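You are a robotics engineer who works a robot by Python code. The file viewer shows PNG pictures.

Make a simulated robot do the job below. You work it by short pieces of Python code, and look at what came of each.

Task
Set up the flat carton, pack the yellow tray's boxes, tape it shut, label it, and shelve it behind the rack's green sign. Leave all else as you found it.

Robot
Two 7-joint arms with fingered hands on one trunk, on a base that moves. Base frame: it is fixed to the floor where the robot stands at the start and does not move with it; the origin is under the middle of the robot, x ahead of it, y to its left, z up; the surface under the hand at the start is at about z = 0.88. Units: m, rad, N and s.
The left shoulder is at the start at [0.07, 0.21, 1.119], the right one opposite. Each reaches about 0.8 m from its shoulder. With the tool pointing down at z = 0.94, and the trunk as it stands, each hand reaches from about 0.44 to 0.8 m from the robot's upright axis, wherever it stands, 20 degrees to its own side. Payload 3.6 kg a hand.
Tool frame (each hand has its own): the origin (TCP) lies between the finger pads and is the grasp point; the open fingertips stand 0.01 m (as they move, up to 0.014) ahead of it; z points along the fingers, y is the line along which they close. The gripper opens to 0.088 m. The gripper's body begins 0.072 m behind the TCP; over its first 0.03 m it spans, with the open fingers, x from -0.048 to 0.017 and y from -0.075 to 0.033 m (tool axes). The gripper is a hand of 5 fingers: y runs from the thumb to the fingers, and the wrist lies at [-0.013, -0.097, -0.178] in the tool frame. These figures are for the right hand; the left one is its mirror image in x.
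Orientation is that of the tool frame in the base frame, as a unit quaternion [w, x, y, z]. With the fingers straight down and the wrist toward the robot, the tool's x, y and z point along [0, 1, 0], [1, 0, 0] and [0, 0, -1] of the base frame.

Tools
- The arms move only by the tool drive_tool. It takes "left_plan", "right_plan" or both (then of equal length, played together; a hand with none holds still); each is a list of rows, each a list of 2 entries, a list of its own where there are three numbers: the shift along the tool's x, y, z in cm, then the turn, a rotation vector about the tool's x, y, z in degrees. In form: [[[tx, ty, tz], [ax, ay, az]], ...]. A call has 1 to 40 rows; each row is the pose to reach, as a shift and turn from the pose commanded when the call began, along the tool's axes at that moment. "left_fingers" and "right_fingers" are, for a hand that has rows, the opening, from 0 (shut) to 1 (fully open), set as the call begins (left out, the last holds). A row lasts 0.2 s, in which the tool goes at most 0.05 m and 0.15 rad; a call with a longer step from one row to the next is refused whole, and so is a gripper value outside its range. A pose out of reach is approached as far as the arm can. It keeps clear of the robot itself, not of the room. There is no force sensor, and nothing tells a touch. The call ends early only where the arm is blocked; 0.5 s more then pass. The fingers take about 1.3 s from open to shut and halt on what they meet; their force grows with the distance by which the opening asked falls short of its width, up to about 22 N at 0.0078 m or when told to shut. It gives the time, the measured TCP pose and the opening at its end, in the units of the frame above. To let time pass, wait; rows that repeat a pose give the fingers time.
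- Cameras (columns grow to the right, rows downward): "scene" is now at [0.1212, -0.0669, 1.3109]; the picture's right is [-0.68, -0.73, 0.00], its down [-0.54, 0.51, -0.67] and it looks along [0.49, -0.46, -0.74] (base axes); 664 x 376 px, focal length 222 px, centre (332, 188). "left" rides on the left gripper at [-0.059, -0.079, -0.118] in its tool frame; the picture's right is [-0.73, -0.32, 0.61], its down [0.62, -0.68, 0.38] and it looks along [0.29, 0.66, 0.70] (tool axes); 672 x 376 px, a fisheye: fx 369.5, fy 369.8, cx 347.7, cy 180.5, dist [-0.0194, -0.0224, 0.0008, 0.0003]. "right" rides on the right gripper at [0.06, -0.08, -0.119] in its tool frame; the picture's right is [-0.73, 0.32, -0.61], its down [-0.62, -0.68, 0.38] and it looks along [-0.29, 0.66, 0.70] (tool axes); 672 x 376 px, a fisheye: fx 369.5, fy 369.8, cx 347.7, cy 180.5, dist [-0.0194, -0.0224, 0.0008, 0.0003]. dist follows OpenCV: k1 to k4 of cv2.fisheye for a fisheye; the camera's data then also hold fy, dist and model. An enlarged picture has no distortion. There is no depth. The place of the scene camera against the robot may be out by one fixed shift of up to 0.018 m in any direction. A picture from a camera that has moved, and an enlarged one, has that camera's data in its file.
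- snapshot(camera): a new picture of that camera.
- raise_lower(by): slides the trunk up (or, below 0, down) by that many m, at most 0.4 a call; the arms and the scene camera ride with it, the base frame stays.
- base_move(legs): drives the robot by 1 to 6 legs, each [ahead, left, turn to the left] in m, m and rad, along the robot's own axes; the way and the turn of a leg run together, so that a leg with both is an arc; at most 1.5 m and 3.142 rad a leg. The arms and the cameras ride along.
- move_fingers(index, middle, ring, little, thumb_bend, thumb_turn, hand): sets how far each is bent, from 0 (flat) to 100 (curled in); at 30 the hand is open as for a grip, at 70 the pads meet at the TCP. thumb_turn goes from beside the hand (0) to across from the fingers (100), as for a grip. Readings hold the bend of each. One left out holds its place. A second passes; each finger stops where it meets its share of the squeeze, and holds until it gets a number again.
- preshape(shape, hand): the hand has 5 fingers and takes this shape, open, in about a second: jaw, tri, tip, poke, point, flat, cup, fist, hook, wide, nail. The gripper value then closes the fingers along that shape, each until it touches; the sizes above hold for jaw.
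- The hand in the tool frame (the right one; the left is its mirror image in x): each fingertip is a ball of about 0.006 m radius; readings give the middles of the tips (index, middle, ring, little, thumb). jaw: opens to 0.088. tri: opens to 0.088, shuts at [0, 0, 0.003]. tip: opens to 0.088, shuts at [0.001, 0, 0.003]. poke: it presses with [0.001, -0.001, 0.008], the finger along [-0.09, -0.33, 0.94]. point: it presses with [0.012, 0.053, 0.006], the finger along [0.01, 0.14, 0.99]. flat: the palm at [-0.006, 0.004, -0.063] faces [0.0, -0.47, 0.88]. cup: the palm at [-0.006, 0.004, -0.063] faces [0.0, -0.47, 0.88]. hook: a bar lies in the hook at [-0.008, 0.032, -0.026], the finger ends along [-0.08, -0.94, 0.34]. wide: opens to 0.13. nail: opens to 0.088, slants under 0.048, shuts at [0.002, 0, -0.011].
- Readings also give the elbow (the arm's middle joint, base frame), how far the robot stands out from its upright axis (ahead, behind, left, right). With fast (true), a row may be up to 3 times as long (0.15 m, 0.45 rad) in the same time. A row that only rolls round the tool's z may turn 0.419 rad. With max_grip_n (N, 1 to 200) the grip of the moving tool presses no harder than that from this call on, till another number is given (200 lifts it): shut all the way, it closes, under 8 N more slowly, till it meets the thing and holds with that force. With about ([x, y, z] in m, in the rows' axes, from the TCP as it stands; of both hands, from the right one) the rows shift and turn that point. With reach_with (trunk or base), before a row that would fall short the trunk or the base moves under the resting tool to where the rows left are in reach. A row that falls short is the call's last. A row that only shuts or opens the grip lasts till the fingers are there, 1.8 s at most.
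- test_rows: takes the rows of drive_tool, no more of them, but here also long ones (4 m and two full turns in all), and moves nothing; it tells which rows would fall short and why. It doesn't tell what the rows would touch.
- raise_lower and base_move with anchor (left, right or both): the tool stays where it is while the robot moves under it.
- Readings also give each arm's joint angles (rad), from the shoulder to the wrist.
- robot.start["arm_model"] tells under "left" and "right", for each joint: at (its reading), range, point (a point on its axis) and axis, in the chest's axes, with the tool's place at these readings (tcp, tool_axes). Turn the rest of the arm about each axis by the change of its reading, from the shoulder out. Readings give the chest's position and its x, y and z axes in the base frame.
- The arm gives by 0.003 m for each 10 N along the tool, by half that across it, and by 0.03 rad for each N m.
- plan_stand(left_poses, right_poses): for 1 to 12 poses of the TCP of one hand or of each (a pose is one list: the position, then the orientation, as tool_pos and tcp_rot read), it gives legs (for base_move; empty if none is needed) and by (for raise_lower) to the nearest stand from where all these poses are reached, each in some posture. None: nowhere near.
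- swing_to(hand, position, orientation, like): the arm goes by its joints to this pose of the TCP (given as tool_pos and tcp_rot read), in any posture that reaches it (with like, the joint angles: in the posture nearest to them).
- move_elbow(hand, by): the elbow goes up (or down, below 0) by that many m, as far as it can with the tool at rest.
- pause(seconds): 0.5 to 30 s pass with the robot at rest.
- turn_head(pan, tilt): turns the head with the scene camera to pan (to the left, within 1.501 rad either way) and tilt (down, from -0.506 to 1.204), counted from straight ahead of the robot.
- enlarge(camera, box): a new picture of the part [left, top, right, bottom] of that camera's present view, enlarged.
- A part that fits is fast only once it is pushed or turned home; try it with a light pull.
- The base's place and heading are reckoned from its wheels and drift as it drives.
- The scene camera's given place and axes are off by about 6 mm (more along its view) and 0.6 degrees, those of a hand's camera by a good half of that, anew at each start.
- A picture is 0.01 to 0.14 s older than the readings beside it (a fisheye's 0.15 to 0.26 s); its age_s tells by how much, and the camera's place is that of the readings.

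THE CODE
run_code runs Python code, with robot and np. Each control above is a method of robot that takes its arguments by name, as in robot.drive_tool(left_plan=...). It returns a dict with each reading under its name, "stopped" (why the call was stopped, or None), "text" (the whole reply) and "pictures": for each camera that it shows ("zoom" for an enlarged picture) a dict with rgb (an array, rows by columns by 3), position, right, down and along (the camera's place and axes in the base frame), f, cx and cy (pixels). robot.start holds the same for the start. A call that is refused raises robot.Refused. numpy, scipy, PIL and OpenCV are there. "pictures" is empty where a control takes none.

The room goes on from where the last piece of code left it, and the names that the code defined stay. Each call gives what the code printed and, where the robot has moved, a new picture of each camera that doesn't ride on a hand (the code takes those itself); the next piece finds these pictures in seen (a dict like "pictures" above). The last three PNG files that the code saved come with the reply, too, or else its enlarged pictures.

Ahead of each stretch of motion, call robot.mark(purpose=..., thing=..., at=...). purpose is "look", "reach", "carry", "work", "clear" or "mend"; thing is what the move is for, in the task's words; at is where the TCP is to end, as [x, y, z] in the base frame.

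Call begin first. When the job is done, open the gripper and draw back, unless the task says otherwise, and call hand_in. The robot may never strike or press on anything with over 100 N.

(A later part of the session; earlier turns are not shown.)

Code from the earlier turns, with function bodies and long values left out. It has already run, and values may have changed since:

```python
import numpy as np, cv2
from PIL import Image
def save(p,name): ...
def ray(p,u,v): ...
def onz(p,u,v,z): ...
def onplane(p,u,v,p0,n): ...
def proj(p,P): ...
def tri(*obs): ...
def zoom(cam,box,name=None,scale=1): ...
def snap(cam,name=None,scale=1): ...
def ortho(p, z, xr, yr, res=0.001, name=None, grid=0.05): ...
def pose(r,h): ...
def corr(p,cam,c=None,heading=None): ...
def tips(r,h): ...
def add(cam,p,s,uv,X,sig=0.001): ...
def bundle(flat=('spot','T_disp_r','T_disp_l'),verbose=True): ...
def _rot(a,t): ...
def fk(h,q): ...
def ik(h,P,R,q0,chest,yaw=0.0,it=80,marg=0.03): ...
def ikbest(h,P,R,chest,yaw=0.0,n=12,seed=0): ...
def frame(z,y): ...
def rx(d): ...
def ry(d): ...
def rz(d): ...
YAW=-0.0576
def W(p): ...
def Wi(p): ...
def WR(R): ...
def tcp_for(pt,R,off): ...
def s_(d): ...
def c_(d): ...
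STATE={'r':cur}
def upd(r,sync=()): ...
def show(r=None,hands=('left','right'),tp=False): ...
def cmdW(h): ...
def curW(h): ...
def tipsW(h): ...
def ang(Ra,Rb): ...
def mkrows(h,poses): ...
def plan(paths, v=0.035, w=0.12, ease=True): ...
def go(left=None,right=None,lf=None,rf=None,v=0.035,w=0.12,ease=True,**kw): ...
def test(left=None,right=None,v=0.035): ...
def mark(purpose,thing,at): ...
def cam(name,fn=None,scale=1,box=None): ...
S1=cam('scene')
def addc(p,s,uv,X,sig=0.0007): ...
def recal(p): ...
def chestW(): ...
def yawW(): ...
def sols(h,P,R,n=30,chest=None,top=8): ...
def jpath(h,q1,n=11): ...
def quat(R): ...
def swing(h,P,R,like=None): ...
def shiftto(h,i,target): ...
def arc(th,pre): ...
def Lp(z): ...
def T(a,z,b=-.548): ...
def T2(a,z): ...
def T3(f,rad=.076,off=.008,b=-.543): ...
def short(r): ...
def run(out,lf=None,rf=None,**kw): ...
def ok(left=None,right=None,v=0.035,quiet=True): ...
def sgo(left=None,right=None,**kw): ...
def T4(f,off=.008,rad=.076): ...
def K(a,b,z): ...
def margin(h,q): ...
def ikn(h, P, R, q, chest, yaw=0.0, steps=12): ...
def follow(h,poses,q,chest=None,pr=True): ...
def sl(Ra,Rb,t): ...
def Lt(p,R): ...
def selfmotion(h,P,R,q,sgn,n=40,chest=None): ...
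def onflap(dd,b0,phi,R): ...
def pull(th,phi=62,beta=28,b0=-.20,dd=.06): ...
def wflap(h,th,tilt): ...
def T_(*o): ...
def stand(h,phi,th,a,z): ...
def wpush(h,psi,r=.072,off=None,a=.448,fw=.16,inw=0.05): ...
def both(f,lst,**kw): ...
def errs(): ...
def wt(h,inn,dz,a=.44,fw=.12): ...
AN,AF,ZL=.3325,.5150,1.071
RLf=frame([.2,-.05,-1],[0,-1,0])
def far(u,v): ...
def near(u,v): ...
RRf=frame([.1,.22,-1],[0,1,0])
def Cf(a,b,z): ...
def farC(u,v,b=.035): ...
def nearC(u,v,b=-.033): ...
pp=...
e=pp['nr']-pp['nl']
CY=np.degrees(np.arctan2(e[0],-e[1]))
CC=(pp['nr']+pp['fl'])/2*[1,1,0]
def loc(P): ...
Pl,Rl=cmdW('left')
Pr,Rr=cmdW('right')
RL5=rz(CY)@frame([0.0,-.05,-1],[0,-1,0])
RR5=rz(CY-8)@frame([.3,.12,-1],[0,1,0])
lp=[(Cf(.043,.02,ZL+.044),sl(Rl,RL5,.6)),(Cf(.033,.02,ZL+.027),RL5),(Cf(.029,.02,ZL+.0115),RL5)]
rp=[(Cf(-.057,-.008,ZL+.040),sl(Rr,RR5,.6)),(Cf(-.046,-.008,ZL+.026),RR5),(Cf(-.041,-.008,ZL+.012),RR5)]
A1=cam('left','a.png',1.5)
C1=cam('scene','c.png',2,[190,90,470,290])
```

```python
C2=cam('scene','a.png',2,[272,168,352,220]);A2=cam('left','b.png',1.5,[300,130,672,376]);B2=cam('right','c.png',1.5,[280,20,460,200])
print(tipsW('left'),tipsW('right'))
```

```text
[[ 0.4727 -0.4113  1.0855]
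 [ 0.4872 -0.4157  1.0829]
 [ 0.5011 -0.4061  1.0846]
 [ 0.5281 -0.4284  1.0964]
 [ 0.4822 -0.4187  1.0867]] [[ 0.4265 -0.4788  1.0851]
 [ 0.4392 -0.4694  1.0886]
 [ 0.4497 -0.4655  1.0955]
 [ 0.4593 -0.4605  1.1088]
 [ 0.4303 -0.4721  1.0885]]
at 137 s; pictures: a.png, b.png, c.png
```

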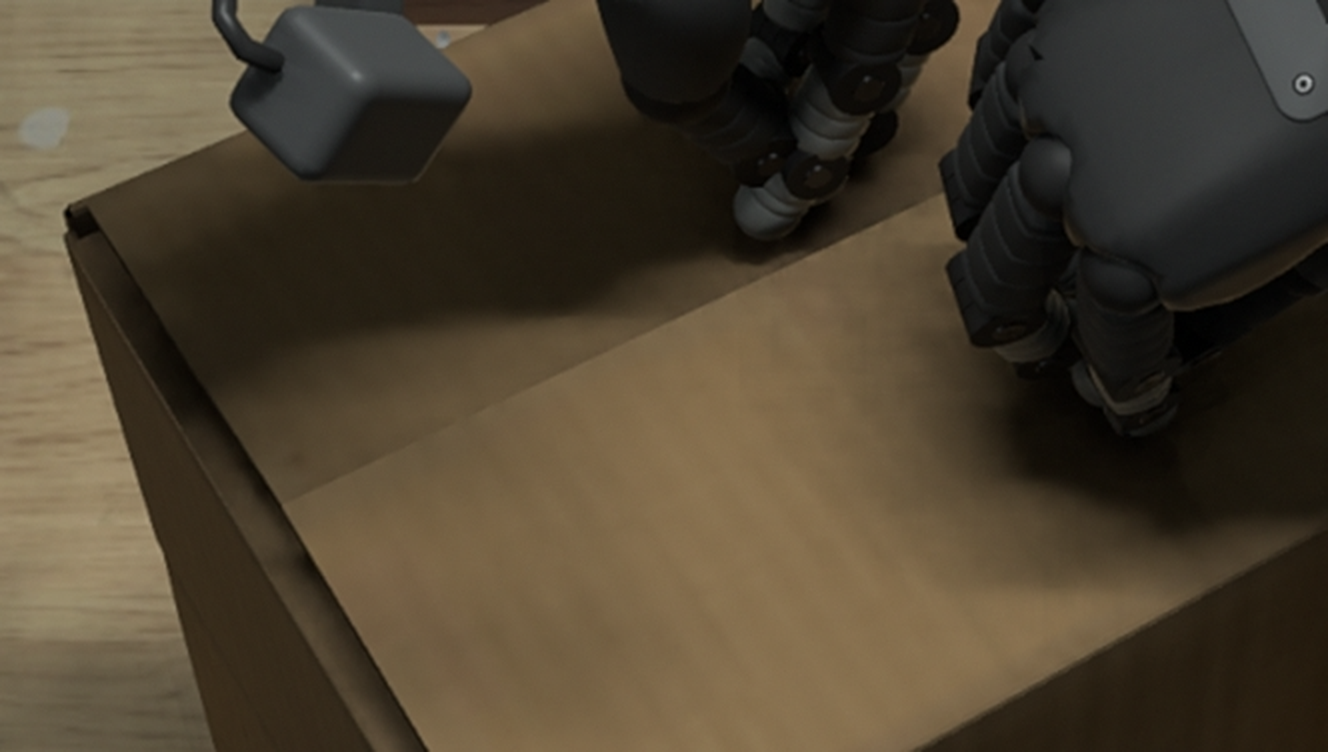

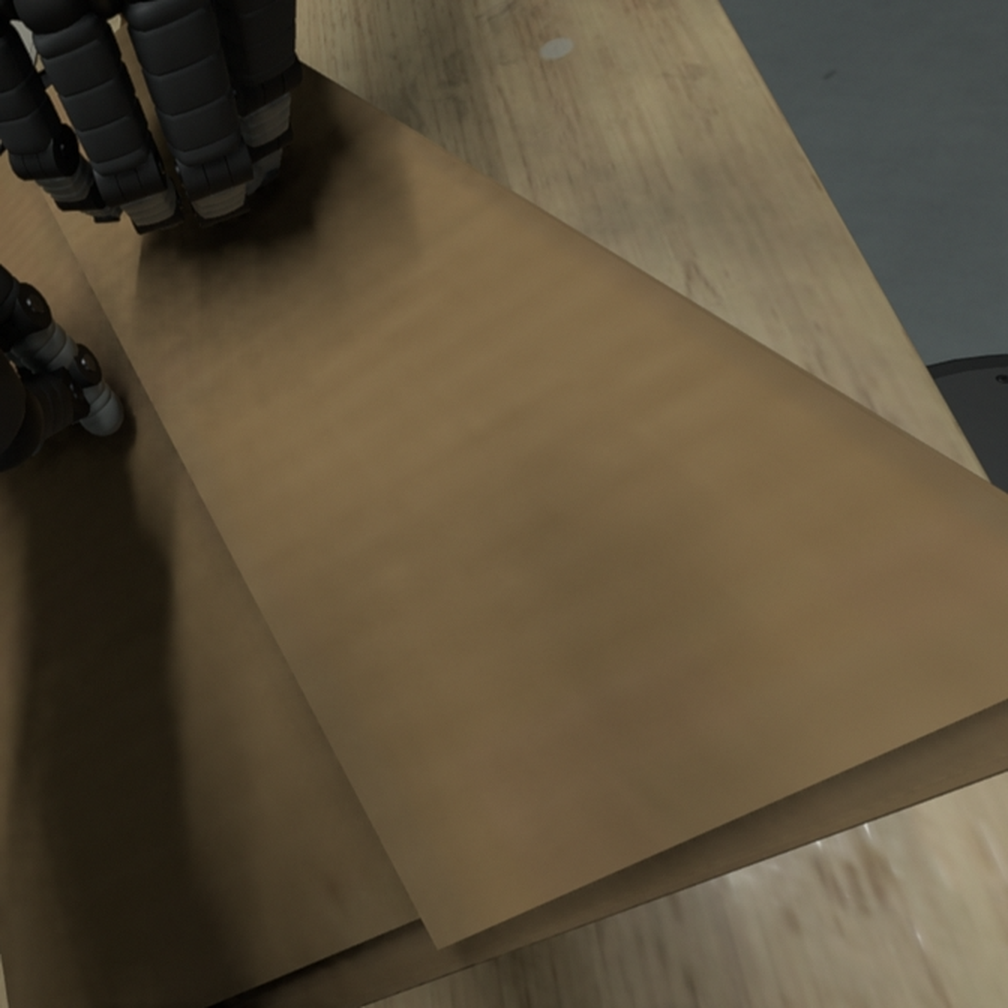

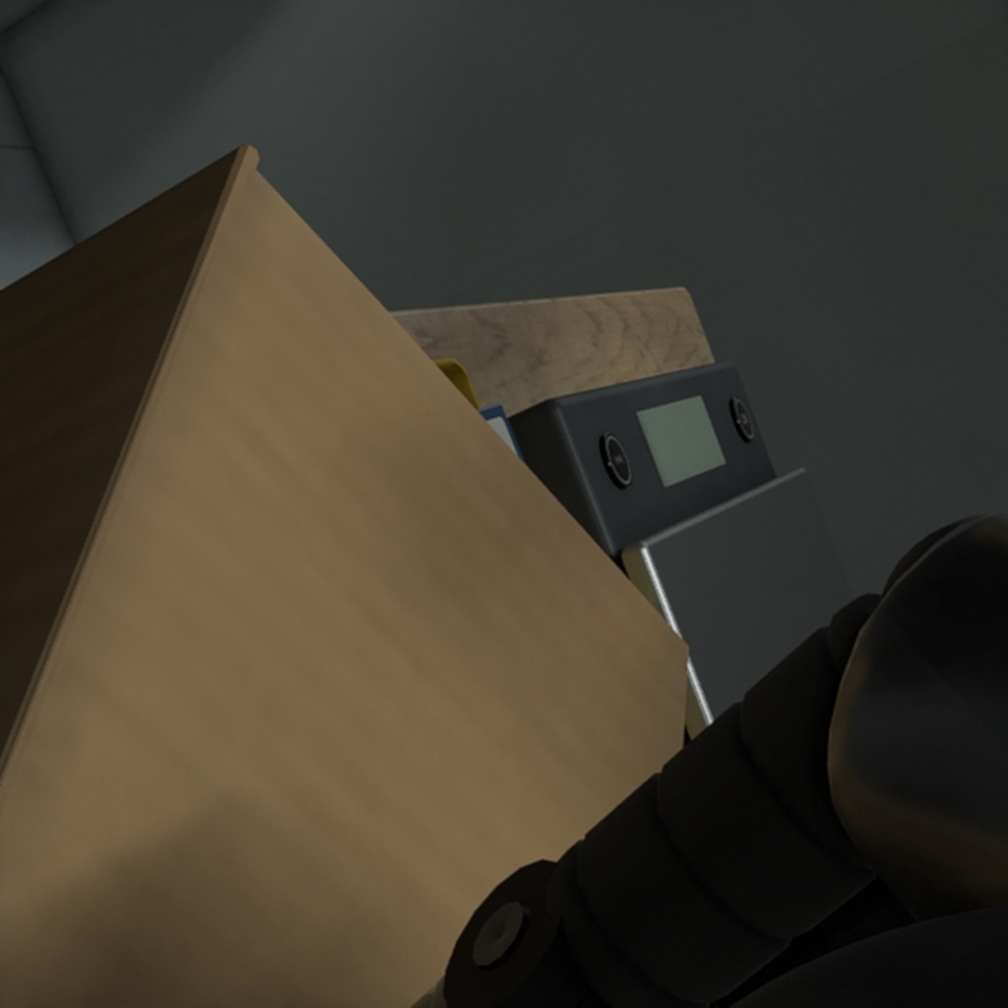

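```python
ZZ=np.array([0,0,1.])
def gunR(yaw,lam):
    t=np.array([-s_(yaw),c_(yaw),0]); h=c_(lam)*ZZ+s_(lam)*t; up=-c_(lam)*t+s_(lam)*ZZ
    return np.stack([up,h,np.cross(up,h)],1)      # columns: up, h, side  (identity as it lies)
def grip(beta,roll=0,hh=.205):
    R=ry(-roll)@frame([0,-s_(beta),-c_(beta)],[1,0,0])
    return np.array([.031,hh,0])+R@np.array([0,0,.008]),R
def tool(g,roller,Rg): return np.array(roller)+Rg@g[0],Rg@g[1]
def tapepath(g,C,yaw,top,lams=(-5,10,35,50,62,62,45)):
    t=np.array([-s_(yaw),c_(yaw),0]); C=np.array([C[0],C[1],top])
    pts=[C-.143*t-.05*ZZ,C-.135*t+.011*ZZ,C+.012*ZZ,C+.12*t+.012*ZZ,C+.143*t,C+.143*t-.05*ZZ,C+.143*t-.05*ZZ]
    return [tool(g,p,gunR(yaw,l)) for p,l in zip(pts,lams)]
def bestfollow(h,poses,chest,yaw=0.0,n=10):
    best=-9;bq=None;seen_=[]
    for o in ikbest(h,*poses[0],chest,yaw,n=n):
        if o[0]: continue
        key=(np.sign(o[2][5]),round(o[2][4]/1.5),np.sign(o[2][0]+.6))
        if key in seen_: continue
        seen_.append(key); q=o[2];worst=9;qs=[]
        for P,R in poses:
            q,e,pts=ikn(h,P,R,q,chest,yaw,steps=5); worst=min(worst,margin(h,q).min() if e<1.5e-3 else -e*10); qs.append(q)
            if worst<best: break
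        if worst>best: best,bq=worst,qs
    return best,bq
import time;t0=time.time()
for beta,roll in((0,0),(30,0),(0,28)):
    g=grip(beta,roll)
    for yw in(30,60,90):
        row=[]
        for top,cz in((1.075,1.22),(.985,1.12)):
            for ca,cb in((-.12,0),(-.12,.15),(-.2,.08)):
                row.append(round(float(bestfollow('right',tapepath(g,(.44,-.55),yw,top),np.array([ca,-.55+cb,cz]),n=6)[0]),2))
        print(beta,roll,yw,row,round(time.time()-t0))
```

```text
0 0 30 [-0.02, 0.17, -9.0, -0.03, 0.17, -9.0] 3
0 0 60 [0.03, -0.69, 0.09, 0.03, -0.73, 0.08] 8
0 0 90 [-0.45, -0.92, -9.0, -0.5, -0.86, -9.0] 12
30 0 30 [-3.16, -1.26, -2.53, -3.13, -1.21, -2.5] 18
30 0 60 [-1.13, -1.47, 0.03, -1.08, -1.44, -0.27] 27
30 0 90 [-1.06, -9.0, -9.0, -9.0, -9.0, -9.0] 32
0 28 30 [-0.54, 0.13, -0.07, -0.54, 0.15, -0.07] 37
0 28 60 [0.1, -9.0, 0.03, 0.09, -9.0, 0.03] 40
0 28 90 [-0.33, -0.51, -0.02, -0.37, -0.55, -0.05] 46
at 137 s; pictures: none, as the robot has not moved
```

```python
t0=time.time()
for beta in(0,10):
    g=grip(beta,0)
    for yw in(15,30,42):
        row=[]
        for ca,cb,cz in((-.10,.12,1.22),(-.10,.22,1.22),(-.10,.17,1.32),(-.10,.17,1.12),(-.16,.17,1.22),(-.04,.17,1.22)):
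            row.append(round(float(bestfollow('right',tapepath(g,(.44,-.55),yw,1.075),np.array([ca,-.55+cb,cz]),n=6)[0]),2))
        print(beta,yw,row,round(time.time()-t0))
ROLLER0=np.array([.707,-.569,.908])
for beta in(0,10):
  P,R=tool(grip(beta),ROLLER0,np.eye(3))
  for ch in([.07,-.05,1.22],[.07,-.15,1.22],[.07,-.25,1.22],[.10,-.15,1.30],[.07,-.15,1.14]):
    o=ikbest('right',P,R,np.array(ch),n=12); print(beta,ch,[(round(float(x[1]),2),x[2].round(1).tolist(),x[3][3].round(2).tolist()) for x in o[:2]])
```

```text
0 15 [0.06, 0.16, 0.21, 0.03, 0.16, 0.06] 2
0 30 [0.16, -0.02, 0.16, -1.0, 0.29, -0.39] 5
0 42 [-0.79, -0.55, 0.08, -1.11, 0.03, -0.62] 11
10 15 [-0.06, -1.33, 0.12, -0.97, 0.03, -1.53] 16
10 30 [-1.38, -1.27, 0.12, -0.92, -1.21, -1.45] 22
10 42 [-1.32, -0.83, 0.03, -1.09, -1.02, -1.2] 27
0 [0.07, -0.05, 1.22] [(-0.38, [0.9, 0.6, -0.7, 1.1, 0.7, -1.0, 0.3], [0.35, -0.42, 1.07]), (-0.17, [0.9, 0.7, -0.8, 1.1, -2.3, 1.0, -2.8], [0.35, -0.43, 1.08])]
0 [0.07, -0.15, 1.22] [(-0.34, [1.0, 0.5, -0.9, 1.2, -2.5, 1.1, -2.6], [0.37, -0.5, 1.08]), (-0.17, [0.8, -0.2, 0.4, 1.2, -0.3, -1.2, -0.3], [0.36, -0.3, 1.02])]
0 [0.07, -0.25, 1.22] [(-0.3, [1.1, 0.4, -1.1, 1.2, -2.5, 1.1, -2.3], [0.4, -0.54, 1.09]), (-0.09, [0.7, -0.3, 0.2, 1.2, -0.3, -1.2, -0.1], [0.35, -0.37, 1.02])]
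0 [0.1, -0.15, 1.3] [(-0.46, [0.8, 0.5, -0.9, 1.2, 0.5, -1.0, 0.6], [0.37, -0.49, 1.11]), (-0.23, [0.8, 0.5, -0.9, 1.2, -2.6, 1.0, -2.6], [0.37, -0.49, 1.11])]
0 [0.07, -0.15, 1.14] [(-0.2, [1.1, 0.6, -1.0, 1.3, -2.4, 1.2, -2.5], [0.38, -0.51, 1.04]), (-0.04, [2.0, 0.5, -2.5, 1.3, 1.5, -0.5, 1.0], [0.41, -0.48, 1.23])]
10 [0.07, -0.05, 1.22] [(-0.31, [0.9, 0.6, -0.7, 1.2, 0.5, -1.1, 0.3], [0.36, -0.41, 1.06]), (-0.27, [1.0, 0.7, -0.9, 1.2, -2.5, 1.0, -2.7], [0.36, -0.43, 1.09])]
10 [0.07, -0.15, 1.22] [(-0.25, [1.0, 0.5, -1.0, 1.2, -2.6, 1.2, -2.5], [0.38, -0.49, 1.08]), (-0.14, [0.7, -0.3, 0.4, 1.2, -0.4, -1.2, -0.3], [0.36, -0.29, 1.02])]
10 [0.07, -0.25, 1.22] [(-0.21, [1.1, 0.3, -1.2, 1.1, -2.6, 1.2, -2.3], [0.41, -0.53, 1.1]), (-0.08, [0.7, -0.3, 0.1, 1.1, -0.5, -1.2, -0.0], [0.35, -0.37, 1.02])]
10 [0.1, -0.15, 1.3] [(-0.39, [0.9, 0.5, -1.1, 1.2, 0.4, -1.0, 0.7], [0.39, -0.49, 1.13]), (-0.17, [0.6, -0.2, 0.3, 1.2, -0.4, -1.1, -0.3], [0.35, -0.3, 1.06])]
10 [0.07, -0.15, 1.14] [(-0.12, [1.2, 0.6, -1.1, 1.3, -2.5, 1.3, -2.5], [0.39, -0.5, 1.05]), (-0.04, [0.9, -0.4, 0.5, 1.3, -0.6, -1.4, -0.4], [0.38, -0.26, 0.97])]
at 137 s; pictures: none, as the robot has not moved
```

```python
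mark('clear','carton, bottom long flaps',[.42,-.56,1.24])
lp=[(Cf(.036,.02,ZL+.032),RL5),(Cf(.052,.02,ZL+.055),RL5),(Cf(.075,.03,ZL+.085),RL5),([.47,-.27,1.22],RLf)]
rp=[(Cf(-.050,-.008,ZL+.030),RR5),(Cf(-.066,-.008,ZL+.050),RR5),(Cf(-.088,-.015,ZL+.078),RR5),([.43,-.56,1.24],frame([.35,0,-1],[.7,.7,0]))]
sgo(left=lp,right=rp,v=[.012,.012,.02,.035]); show()
C1=cam('scene','c.png',2,[190,90,470,290]); S2=cam('scene')
print('legs',onz(S1,185,331,0),onz(S1,505,326,0),onz(S1,212,293,0),'base front',onz(S1,332,356,.2),onz(S1,280,376,.2))
print('card',onz(C1,1066/2,540/2,.88),onz(C1,1090/2,628/2,.88))
```

```text
t 142.2 stopped None base [-0.0818, -0.441, -0.056] chest [-0.0514 -0.4436  1.332 ]
left W [ 0.4694 -0.2698  1.2178] err mm [-0.6  0.2 -2.2] deg [0.  0.1 0.1] w 0.0 bend [75.0, 71.0, 71.0, 45.0, 75.0, 100.0] q [1.627, 0.979, -1.461, 1.695, 2.053, -1.14, -0.984] elb [0.21 0.   1.35]
right W [ 0.4299 -0.5594  1.2411] err mm [-0.1  0.6  1.1] deg [-0.   0.1 -0.1] w 0.0 bend [72.0, 71.0, 71.0, 71.0, 73.0, 100.0] q [2.103, 1.002, -1.95, 2.274, 1.127, -0.78, 0.644] elb [ 0.18 -0.9   1.42]
legs [0.3229 0.3714 0.    ] [ 0.3495 -1.4201  0.    ] [0.5213 0.2923 0.    ] base front [ 0.199 -0.445  0.2  ] [ 0.1299 -0.2213  0.2   ]
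card [ 0.4414 -0.7833  0.88  ] [ 0.3628 -0.7784  0.88  ]
at 142 s; pictures: scene, c.png
```

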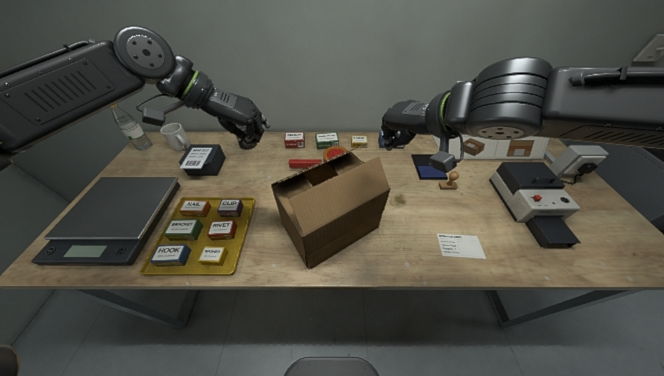

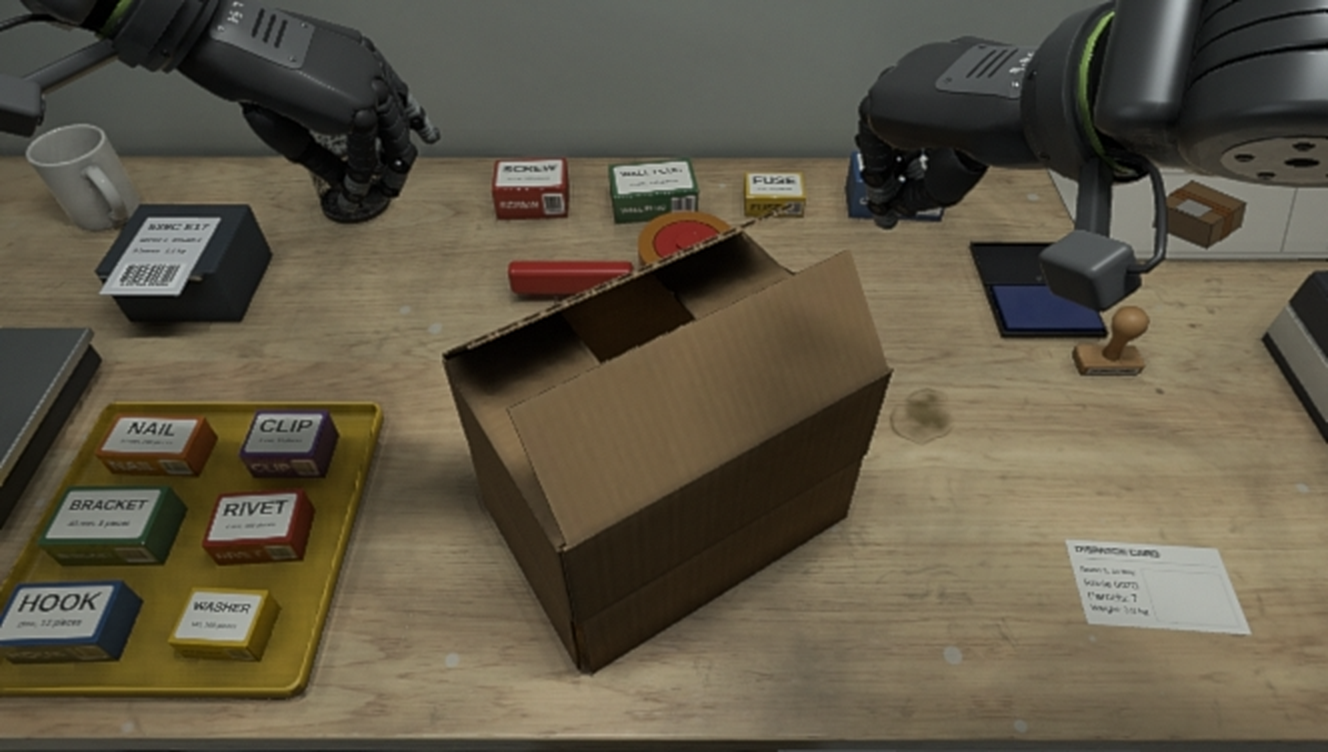

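```python
pp={n:onz(C1,uv[0]/2,uv[1]/2,z) for n,uv,z in[('nl',(562,548),1.073),('nr',(892,371),1.073),('fl',(443,358),1.073)]}
e=pp['nr']-pp['nl']; CY=np.degrees(np.arctan2(e[0],-e[1])); CC=(pp['nr']+pp['fl'])/2*[1,1,0]; print(CY,CC,pp)
def cartonpts(top=1.073,rise=.069):
    out=[]
    for b in np.linspace(-.132,.132,12):
        for sg in(-1,1):
            for z in np.linspace(.88,top,6): out.append(Cf(sg*.092,b,z))
            for f in(.33,.66,1): out.append(Cf(sg*(.092-.058*f),b,top+rise*f))
    return np.array(out)
def segd(A,B,X):
    d=B-A; t=np.clip((X-A)@d/(d@d),0,1); return np.linalg.norm(X-A-t[:,None]*d,axis=1).min()
def clearance(h,q,chest,X,yaw=0.0):
    p,R,pts,_=fk(h,q); Cz=_rot([0,0,1],yaw); pts=(Cz@pts.T).T+chest; p=Cz@p+chest; R=Cz@R; sx=1 if h=='right' else -1
    cm=p+R@np.array([sx*.06,-.08,-.119]); pm=p+R@np.array([-sx*.013,0,-.07])
    return [round(float(x),3) for x in(segd(pts[1],pts[3],X)-.065,segd(pts[3],pts[5],X)-.055,segd(pts[5],pm,X)-.045,np.linalg.norm(X-cm,axis=1).min()-.028)]
X=cartonpts()
P,R=tool(grip(8),ROLLER0,np.eye(3)); print(P,R)
for ch in([.08,-.02,1.25],[.08,-.02,1.33],[.08,-.12,1.30]):
    ch=np.array(ch); print(ch)
    for sg in(1,-1):
        for q_,el in selfmotion('right',P,R,[1.3,.6,-1.4,1.1,1.,-.9,.5],sg,n=12,chest=ch)[::3]: print('  ',q_.round(2),el.round(2),round(margin('right',q_).min(),2),clearance('right',q_,ch,X))
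```

```text
32.561997887465296 [ 0.4698 -0.4413  0.    ] {'nl': array([ 0.3253, -0.3811,  1.073 ]), 'nr': array([ 0.4647, -0.5994,  1.073 ]), 'fl': array([ 0.4748, -0.2833,  1.073 ])}
[ 0.738  -0.3651  0.9001] [[ 0.      1.      0.    ]
 [ 0.9903  0.     -0.1392]
 [-0.1392  0.     -0.9903]]
[ 0.08 -0.02  1.25]
   [ 1.16  0.78 -1.44  1.13  0.91 -0.77  0.56] [ 0.37 -0.42  1.16] 0.64 [-0.018, -0.048, 0.054, 0.121]
   [ 0.98  0.74 -1.09  1.13  0.78 -0.88  0.43] [ 0.36 -0.42  1.13] 0.53 [-0.037, -0.044, 0.054, 0.121]
   [ 0.83  0.65 -0.75  1.13  0.63 -0.98  0.28] [ 0.35 -0.4   1.09] 0.43 [-0.059, -0.045, 0.054, 0.121]
   [ 0.72  0.52 -0.43  1.13  0.46 -1.07  0.11] [ 0.35 -0.37  1.06] 0.34 [-0.045, -0.053, 0.054, 0.121]
   [ 0.67  0.35 -0.12  1.13  0.26 -1.13 -0.08] [ 0.35 -0.33  1.04] 0.28 [-0.007, -0.044, 0.054, 0.121]
   [ 1.16  0.78 -1.44  1.13  0.91 -0.77  0.56] [ 0.37 -0.42  1.16] 0.64 [-0.018, -0.048, 0.054, 0.121]
   [ 1.35  0.77 -1.79  1.13  1.04 -0.66  0.68] [ 0.38 -0.42  1.19] 0.76 [-0.005, -0.048, 0.054, 0.121]
   [ 1.53  0.72 -2.14  1.13  1.16 -0.53  0.8 ] [ 0.39 -0.41  1.22] 0.42 [0.019, -0.027, 0.054, 0.121]
   [ 1.67  0.62 -2.48  1.13  1.3  -0.38  0.92] [ 0.41 -0.39  1.25] 0.08 [0.047, -0.005, 0.054, 0.121]
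   [ 1.76  0.47 -2.8   1.13  1.45 -0.2   1.04] [ 0.43 -0.36  1.28] -0.24 [0.066, 0.018, 0.054, 0.121]
[ 0.08 -0.02  1.33]
   [ 1.05  0.64 -1.47  0.87  0.91 -0.58  0.52] [ 0.38 -0.39  1.2 ] 0.83 [-0.001, -0.037, 0.054, 0.121]
   [ 0.91  0.61 -1.11  0.87  0.76 -0.68  0.38] [ 0.37 -0.38  1.18] 0.74 [-0.024, -0.054, 0.054, 0.121]
   [ 0.79  0.53 -0.76  0.87  0.59 -0.76  0.22] [ 0.36 -0.37  1.15] 0.65 [-0.04, -0.054, 0.054, 0.121]
   [ 0.7   0.42 -0.42  0.87  0.42 -0.83  0.05] [ 0.35 -0.34  1.13] 0.58 [-0.045, -0.046, 0.054, 0.121]
   [ 0.66  0.28 -0.09  0.87  0.23 -0.88 -0.14] [ 0.35 -0.31  1.12] 0.54 [-0.018, -0.052, 0.054, 0.121]
   [ 1.05  0.64 -1.47  0.87  0.91 -0.58  0.52] [ 0.38 -0.39  1.2 ] 0.83 [-0.001, -0.037, 0.054, 0.121]
   [ 1.2   0.63 -1.83  0.87  1.06 -0.48  0.66] [ 0.39 -0.39  1.23] 0.74 [0.022, -0.02, 0.054, 0.121]
   [ 1.34  0.58 -2.18  0.87  1.21 -0.36  0.8 ] [ 0.41 -0.38  1.25] 0.38 [0.047, -0.003, 0.054, 0.121]
   [ 1.44  0.49 -2.53  0.87  1.37 -0.23  0.93] [ 0.42 -0.36  1.27] 0.04 [0.069, 0.015, 0.054, 0.121]
   [ 1.51  0.37 -2.86  0.87  1.58 -0.09  1.02] [ 0.44 -0.33  1.29] -0.29 [0.079, 0.026, 0.054, 0.121]
[ 0.08 -0.12  1.3 ]
   [ 1.11  0.58 -1.5   1.09  0.7  -0.81  0.83] [ 0.39 -0.47  1.18] 0.61 [-0.004, -0.044, 0.055, 0.121]
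   [ 0.94  0.54 -1.16  1.09  0.56 -0.9   0.67] [ 0.38 -0.46  1.15] 0.51 [-0.019, -0.046, 0.055, 0.121]
   [ 0.79  0.46 -0.82  1.09  0.41 -0.98  0.49] [ 0.37 -0.44  1.12] 0.44 [-0.038, -0.053, 0.055, 0.121]
   [ 0.68  0.33 -0.5   1.09  0.24 -1.03  0.3 ] [ 0.36 -0.41  1.09] 0.38 [-0.053, -0.047, 0.055, 0.121]
   [ 0.62  0.17 -0.19  1.09  0.06 -1.06  0.09] [ 0.35 -0.37  1.07] 0.35 [-0.057, -0.053, 0.055, 0.121]
   [ 1.11  0.58 -1.5   1.09  0.7  -0.81  0.83] [ 0.39 -0.47  1.18] 0.61 [-0.004, -0.044, 0.055, 0.121]
   [ 1.28  0.56 -1.84  1.09  0.83 -0.7   0.99] [ 0.41 -0.47  1.22] 0.71 [0.015, -0.035, 0.055, 0.121]
   [ 1.44  0.5  -2.18  1.09  0.95 -0.58  1.16] [ 0.43 -0.45  1.25] 0.38 [0.042, -0.013, 0.055, 0.121]
   [ 1.57  0.38 -2.51  1.09  1.05 -0.43  1.35] [ 0.44 -0.43  1.28] 0.06 [0.071, 0.007, 0.055, 0.121]
   [ 1.65  0.24 -2.81  1.09  1.11 -0.28  1.58] [ 0.45 -0.39  1.3 ] -0.25 [0.09, 0.025, 0.055, 0.121]
at 142 s; pictures: none, as the robot has not moved
```

```python
def gripF(beta=0,hh=.205):   # right hand, thumb on the gun's top side, head on the index side
    R=frame([0,-s_(beta),-c_(beta)],[-1,0,0]); return np.array([.031,hh,0])+R@np.array([0,0,.008]),R
t0=time.time()
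for beta in(0,20):
    for yw in(10,33):
        row=[round(float(bestfollow('right',tapepath(gripF(beta),(.47,-.44),yw,top),np.array([ca,cb,cz]),n=6)[0]),2) for top,ca,cb,cz in((1.075,-.05,-.445,1.33),(1.075,-.12,-.445,1.33),(1.075,-.12,-.38,1.40),(.985,-.12,-.445,1.27))]
        print('F',beta,yw,row,round(time.time()-t0))
for beta in(0,20):
    for yw in(0,-20,-40):
        row=[round(float(bestfollow('left',tapepath(grip(beta),(.45,-.45),yw,top),np.array([ca,cb,cz]),n=6)[0]),2) for top,ca,cb,cz in((1.075,-.05,-.445,1.25),(1.075,-.12,-.445,1.2),(1.075,-.10,-.35,1.15),(.985,-.10,-.40,1.10))]
        print('L',beta,yw,row,round(time.time()-t0))
```

```text
F 0 10 [-0.6, -0.56, 0.15, -0.54] 4
F 0 33 [0.15, 0.23, 0.11, 0.26] 5
F 20 10 [-0.62, -1.36, -0.33, -1.37] 10
F 20 33 [-0.06, 0.07, 0.12, 0.07] 13
L 0 0 [0.09, 0.36, 0.1, 0.25] 15
L 0 -20 [0.32, 0.6, 0.31, 0.46] 16
L 0 -40 [0.13, -0.37, 0.31, -0.12] 20
L 20 0 [0.14, 0.38, 0.05, 0.25] 22
L 20 -20 [0.41, 0.42, 0.29, 0.46] 23
L 20 -40 [-0.31, -0.69, -0.34, -0.43] 28
at 142 s; pictures: none, as the robot has not moved
```

```python
CC0,CY0=CC.copy(),CY
res={}
for ch in([.08,-.02,1.30],[.11,0.0,1.33],[.11,-.15,1.33],[.11,-.30,1.33]):
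    ch=np.array(ch); P,R=tool(grip(5),ROLLER0,np.eye(3))
    sm=selfmotion('right',P,R,[1.3,.6,-1.4,1.1,1.,-.9,.5],-1,n=12,chest=ch)
    q_=[q for q,el in sm if margin('right',q).min()>.25][-1]; print(ch,q_.round(2))
    for c,y in(((.47,-.441),33),((.45,-.55),33),((.44,-.60),33),((.44,-.62),20),((.40,-.55),12),((.39,-.45),5),((.44,-.64),45)):
        CC=np.array([*c,0]);CY=y; print('   ',c,y,clearance('right',q_,ch,cartonpts()))
CC,CY=CC0,CY0
```

```text
[ 0.08 -0.02  1.3 ] [ 1.45  0.63 -2.26  0.97  1.32 -0.35  0.76]
    (0.47, -0.441) 33 [0.044, -0.009, 0.049, 0.118]
    (0.45, -0.55) 33 [0.048, 0.039, 0.125, 0.194]
    (0.44, -0.6) 33 [0.07, 0.071, 0.161, 0.229]
    (0.44, -0.62) 20 [0.08, 0.071, 0.144, 0.217]
    (0.4, -0.55) 12 [0.046, 0.037, 0.137, 0.195]
    (0.39, -0.45) 5 [0.044, 0.025, 0.12, 0.161]
    (0.44, -0.64) 45 [0.11, 0.116, 0.201, 0.278]
[0.11 0.   1.33] [ 1.4   0.7  -2.28  1.03  1.1  -0.29  0.96]
    (0.47, -0.441) 33 [0.066, 0.006, 0.049, 0.118]
    (0.45, -0.55) 33 [0.068, 0.058, 0.125, 0.194]
    (0.44, -0.6) 33 [0.09, 0.088, 0.161, 0.229]
    (0.44, -0.62) 20 [0.096, 0.084, 0.144, 0.217]
    (0.4, -0.55) 12 [0.067, 0.057, 0.137, 0.195]
    (0.39, -0.45) 5 [0.064, 0.044, 0.12, 0.161]
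    (0.44, -0.64) 45 [0.128, 0.131, 0.201, 0.278]
[ 0.11 -0.15  1.33] [ 1.43  0.47 -2.28  1.2   0.78 -0.56  1.46]
    (0.47, -0.441) 33 [0.067, 0.0, 0.049, 0.118]
    (0.45, -0.55) 33 [0.067, 0.05, 0.125, 0.194]
    (0.44, -0.6) 33 [0.075, 0.074, 0.161, 0.229]
    (0.44, -0.62) 20 [0.07, 0.062, 0.144, 0.217]
    (0.4, -0.55) 12 [0.072, 0.065, 0.138, 0.195]
    (0.39, -0.45) 5 [0.07, 0.059, 0.121, 0.161]
    (0.44, -0.64) 45 [0.094, 0.104, 0.201, 0.278]
[ 0.11 -0.3   1.33] [ 1.41  0.11 -2.29  1.05  0.91 -0.7   1.55]
    (0.47, -0.441) 33 [0.057, -0.006, 0.05, 0.118]
    (0.45, -0.55) 33 [0.056, 0.042, 0.125, 0.194]
    (0.44, -0.6) 33 [0.063, 0.065, 0.161, 0.229]
    (0.44, -0.62) 20 [0.061, 0.06, 0.144, 0.217]
    (0.4, -0.55) 12 [0.064, 0.066, 0.138, 0.195]
    (0.39, -0.45) 5 [0.064, 0.064, 0.121, 0.161]
    (0.44, -0.64) 45 [0.074, 0.088, 0.201, 0.278]
at 142 s; pictures: none, as the robot has not moved
```

```python
mark('carry','carton',[.455,-.435,1.02])
dr=np.array([c_(-99),s_(-99),0]); corner=np.array([.475,-.283,1.02])
Rp=frame(dr*c_(38)-ZZ*s_(38),np.cross(ZZ,dr))
lp=[(corner-.05*dr+[0,0,.07],Rp),(corner-.03*dr+[0,0,.005],Rp),(corner+.022*dr,Rp),(corner+.155*dr,Rp),(corner+.11*dr+[0,0,.02],Rp),([.44,-.29,1.16],frame([.35,-.3,-1],[.7,-.7,0]))]
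sgo(left=lp,lf=.62,v=[.035,.03,.018,.022,.025,.035]); show()
C1=cam('scene','c.png',2,[190,90,470,290])
```

```text
t 151.0 stopped None base [-0.0818, -0.441, -0.056] chest [-0.0515 -0.446   1.3303]
left W [ 0.4407 -0.2884  1.1587] err mm [ 0.7  1.6 -1.3] deg [0.3 0.  0. ] w 0.054 bend [45.0, 45.0, 45.0, 45.0, 46.0, 99.0] q [1.351, 1.26, -1.494, 2.197, 1.079, -0.461, 0.365] elb [0.13 0.05 1.31]
right W [ 0.43   -0.5592  1.2411] err mm [0.  0.8 1.1] deg [-0.   0.1 -0.1] w 0.0 bend [72.0, 71.0, 71.0, 71.0, 73.0, 100.0] q [2.108, 1.0, -1.951, 2.271, 1.136, -0.78, 0.641] elb [ 0.18 -0.9   1.42]
at 151 s; pictures: scene, c.png
```

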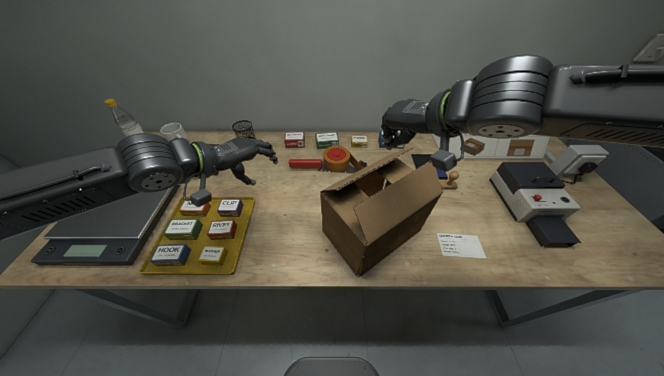

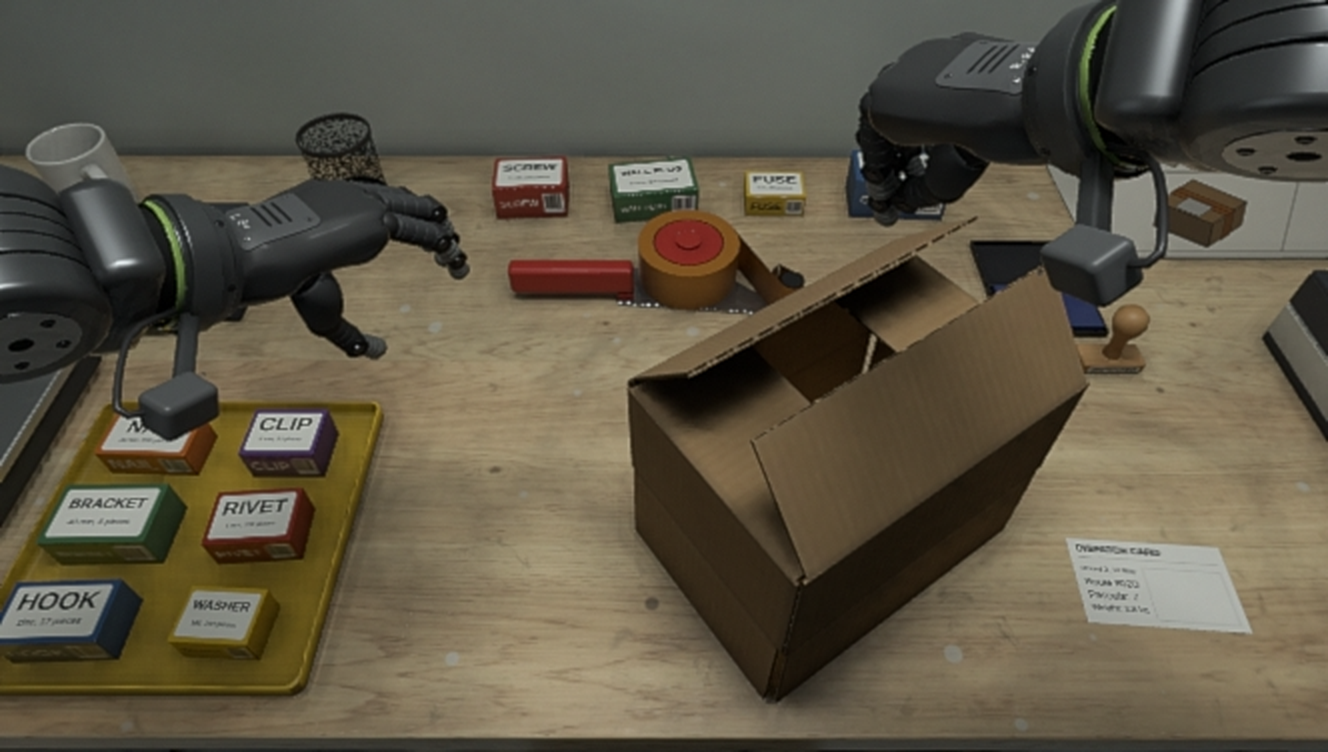

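```python
def baseW(): x,y,h=STATE['r']['robot x, y, heading']; return Wi([x,y,0]),h-YAW
def goto(a,b,hd=0.0,**kw):
    p,h=baseW(); d=np.array([a,b,0])-p; dh=hd-h
    l=_rot([0,0,1],-(h+dh/2))@d
    if abs(dh)>1e-3: l=l*(dh/2)/np.sin(dh/2)
    r=robot.base_move(legs=[[float(l[0]),float(l[1]),float(dh)]],**kw); upd(r,('left','right'))
    if r['stopped']: print('BASE STOPPED',r['stopped'])
    return r
pp={n:onz(C1,uv[0]/2,uv[1]/2,z) for n,uv,z in[('nl',(799,585),1.073),('nr',(1088,383),1.073),('fl',(629,383),1.073)]}
e=pp['nr']-pp['nl']; CY=np.degrees(np.arctan2(e[0],-e[1])); CC=(pp['nr']+pp['fl'])/2*[1,1,0]; print(CY,CC)
G0=grip(5); Pg,Rg_=tool(G0,ROLLER0,np.eye(3))
mark('reach','tape gun',Pg)
goto(.09,-.27); show()
rp=[(Pg+[-.05,0,.22],sl(cmdW('right')[1],Rg_,.7)),(Pg+[0,0,.085],Rg_)]
sgo(right=rp,rf=.62); show()
print(clearance('right',np.array(STATE['r']['right_joint angles']),chestW(),cartonpts(),yawW()))
B1=cam('right','b.png',2);C1=cam('scene','c.png',2)
```

```text
35.364377375778204 [ 0.4519 -0.574   0.    ]
t 153.3 stopped None base [0.0777, -0.2642, -0.057] chest [ 0.0996 -0.2627  1.3301]
left W [ 0.5929 -0.108   1.1572] err mm [0. 0. 0.] deg [0. 0. 0.] w 0.054 bend [45.0, 45.0, 45.0, 45.0, 46.0, 99.0] q [1.351, 1.258, -1.494, 2.197, 1.082, -0.459, 0.363] elb [0.29 0.23 1.3 ]
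right W [ 0.5815 -0.3794  1.241 ] err mm [0. 0. 0.] deg [0. 0. 0.] w 0.0 bend [72.0, 71.0, 71.0, 71.0, 73.0, 100.0] q [2.108, 0.998, -1.953, 2.271, 1.136, -0.78, 0.641] elb [ 0.33 -0.72  1.41]
t 156.6 stopped None base [0.0776, -0.2643, -0.057] chest [ 0.0991 -0.2623  1.3284]
left W [ 0.5919 -0.1087  1.1605] err mm [-1.  -0.7  3.3] deg [ 0.1 -0.1 -0.1] w 0.054 bend [45.0, 45.0, 45.0, 45.0, 46.0, 99.0] q [1.353, 1.262, -1.492, 2.201, 1.082, -0.463, 0.367] elb [0.29 0.23 1.31]
right W [ 0.7377 -0.364   0.9859] err mm [-0.3  0.7  0.9] deg [-0.1  0.1  0.1] w 0.0562 bend [45.0, 46.0, 45.0, 45.0, 44.0, 100.0] q [1.485, 0.353, -1.991, 1.29, 0.881, -0.904, 1.318] elb [ 0.46 -0.56  1.29]
[0.086, 0.075, 0.164, 0.214]
at 157 s; pictures: scene, b.png, c.png
```

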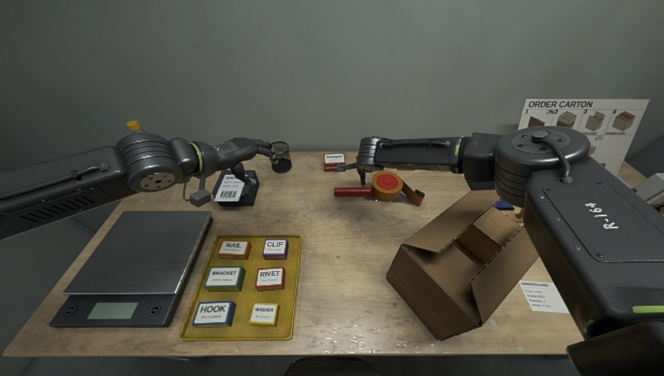

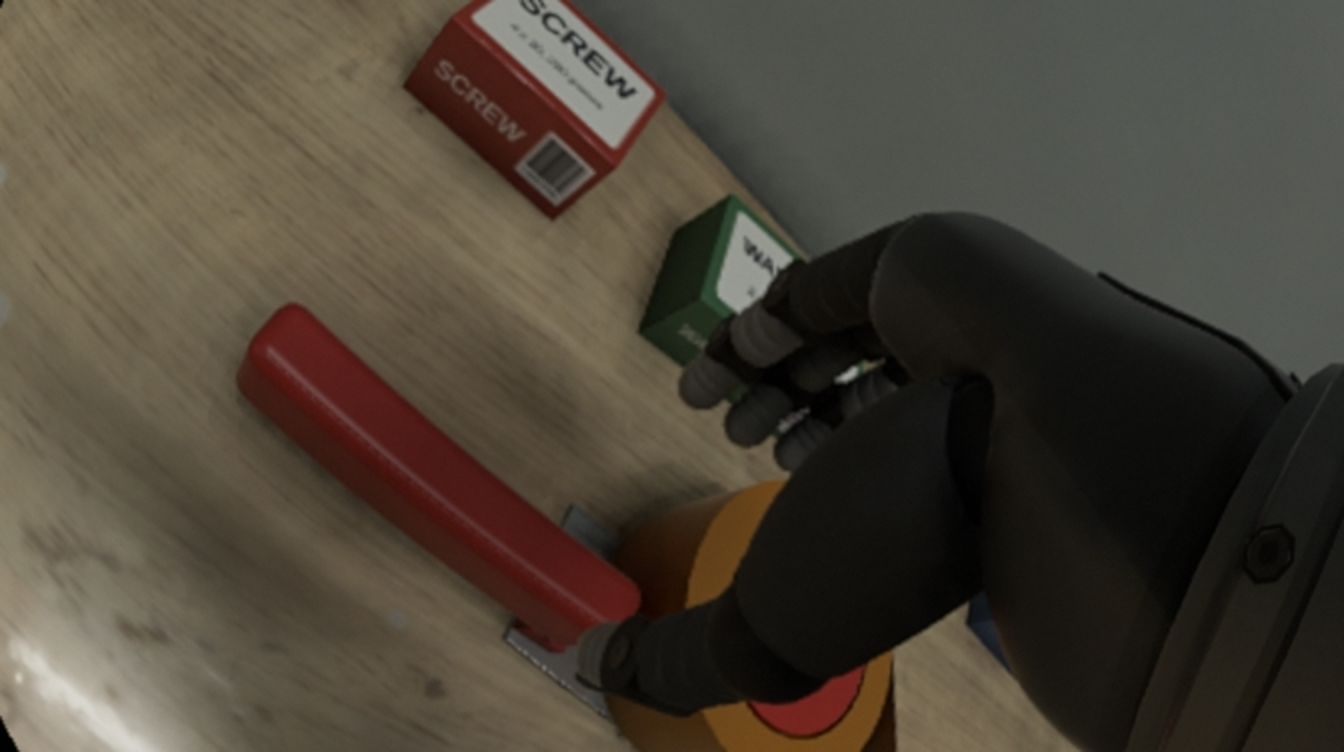

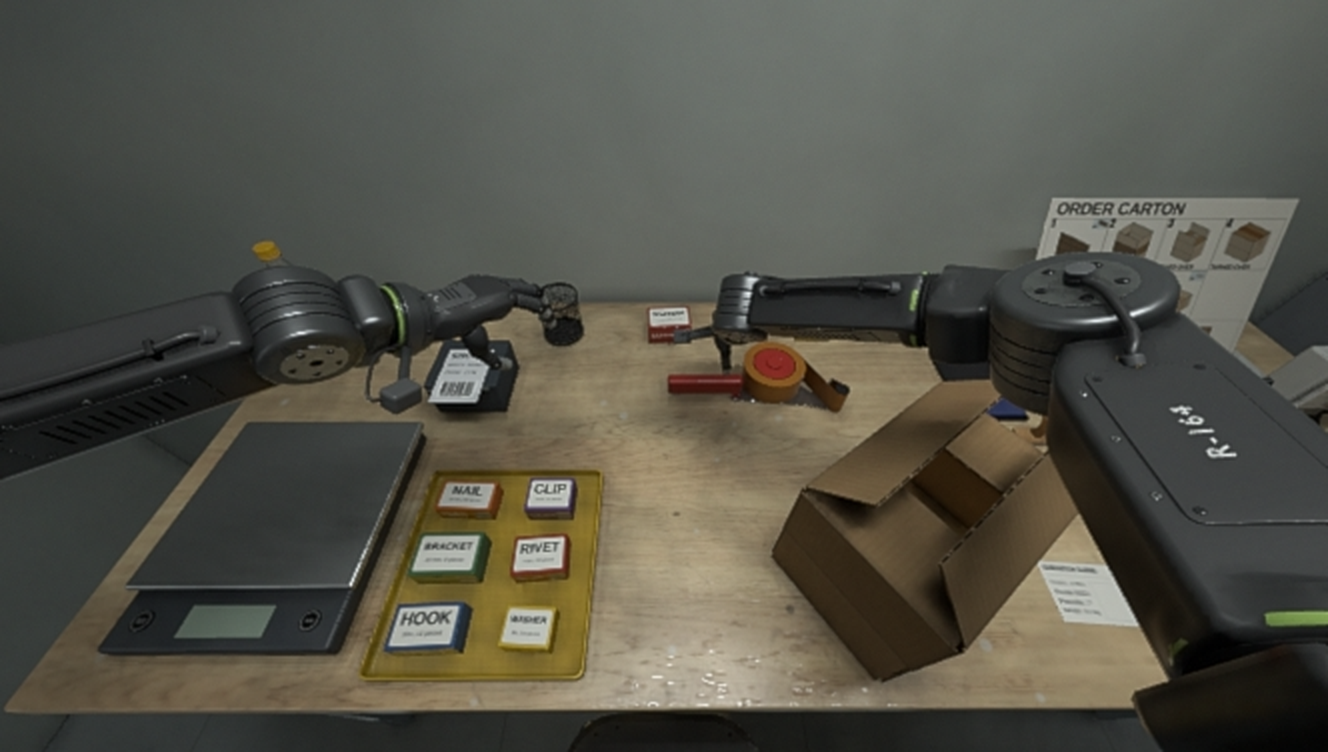

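```python
def boxedges(lo,hi):
    c=[np.array([x,y,z]) for x in(lo[0],hi[0]) for y in(lo[1],hi[1]) for z in(lo[2],hi[2])]
    return [np.linspace(c[i],c[j],8) for i in range(8) for j in range(i+1,8) if bin(i^j).count('1')==1]
def circ(cx,cy,r,z,n=40): t=np.linspace(0,2*np.pi,n); return np.stack([cx+r*np.cos(t),cy+r*np.sin(t),np.full(n,z)],1)
GUN=boxedges([.021,.164,-.016],[.041,.292,.016])+[circ(.06,.105,.054,.024),circ(.06,.105,.054,-.024),circ(0,0,.012,.026),circ(0,0,.012,-.025),np.array([[.026,.011,.025],[.026,.011,-.025]])]
def overlay(p,lines,name,scale=2,col=(0,255,255),gain=1.0):
    im=cv2.resize(np.clip(p['rgb']*gain,0,255).astype(np.uint8),None,fx=scale,fy=scale,interpolation=cv2.INTER_CUBIC)
    for L in lines:
        uv=np.array([proj(p,X)*scale for X in L if (np.array(X)-p['position'])@p['along']>0.01])
        if len(uv)>1: cv2.polylines(im,[np.clip(uv,-5000,5000).round().astype(np.int32)],False,col,1,cv2.LINE_AA)
    Image.fromarray(im).save(name)
def place(lines,P,R): return [L@R.T+P for L in lines]
B2=cam('right',None,1,[100,130,460,376]);C2=cam('scene',None,1,[325,160,435,215])
overlay(B2,place(GUN,ROLLER0,np.eye(3)),'a.png',1.7);overlay(C2,place(GUN,ROLLER0,np.eye(3)),'b.png',2)
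print(onz(B1,504/2,637/2,.882),onz(B1,396/2,620/2,.8795),onz(B1,552/2,218/2,.8795))
```

```text
[ 0.7242 -0.3854  0.882 ] [ 0.7088 -0.3524  0.8795] [ 0.8755 -0.3174  0.8795]
at 157 s; pictures: a.png, b.png
```

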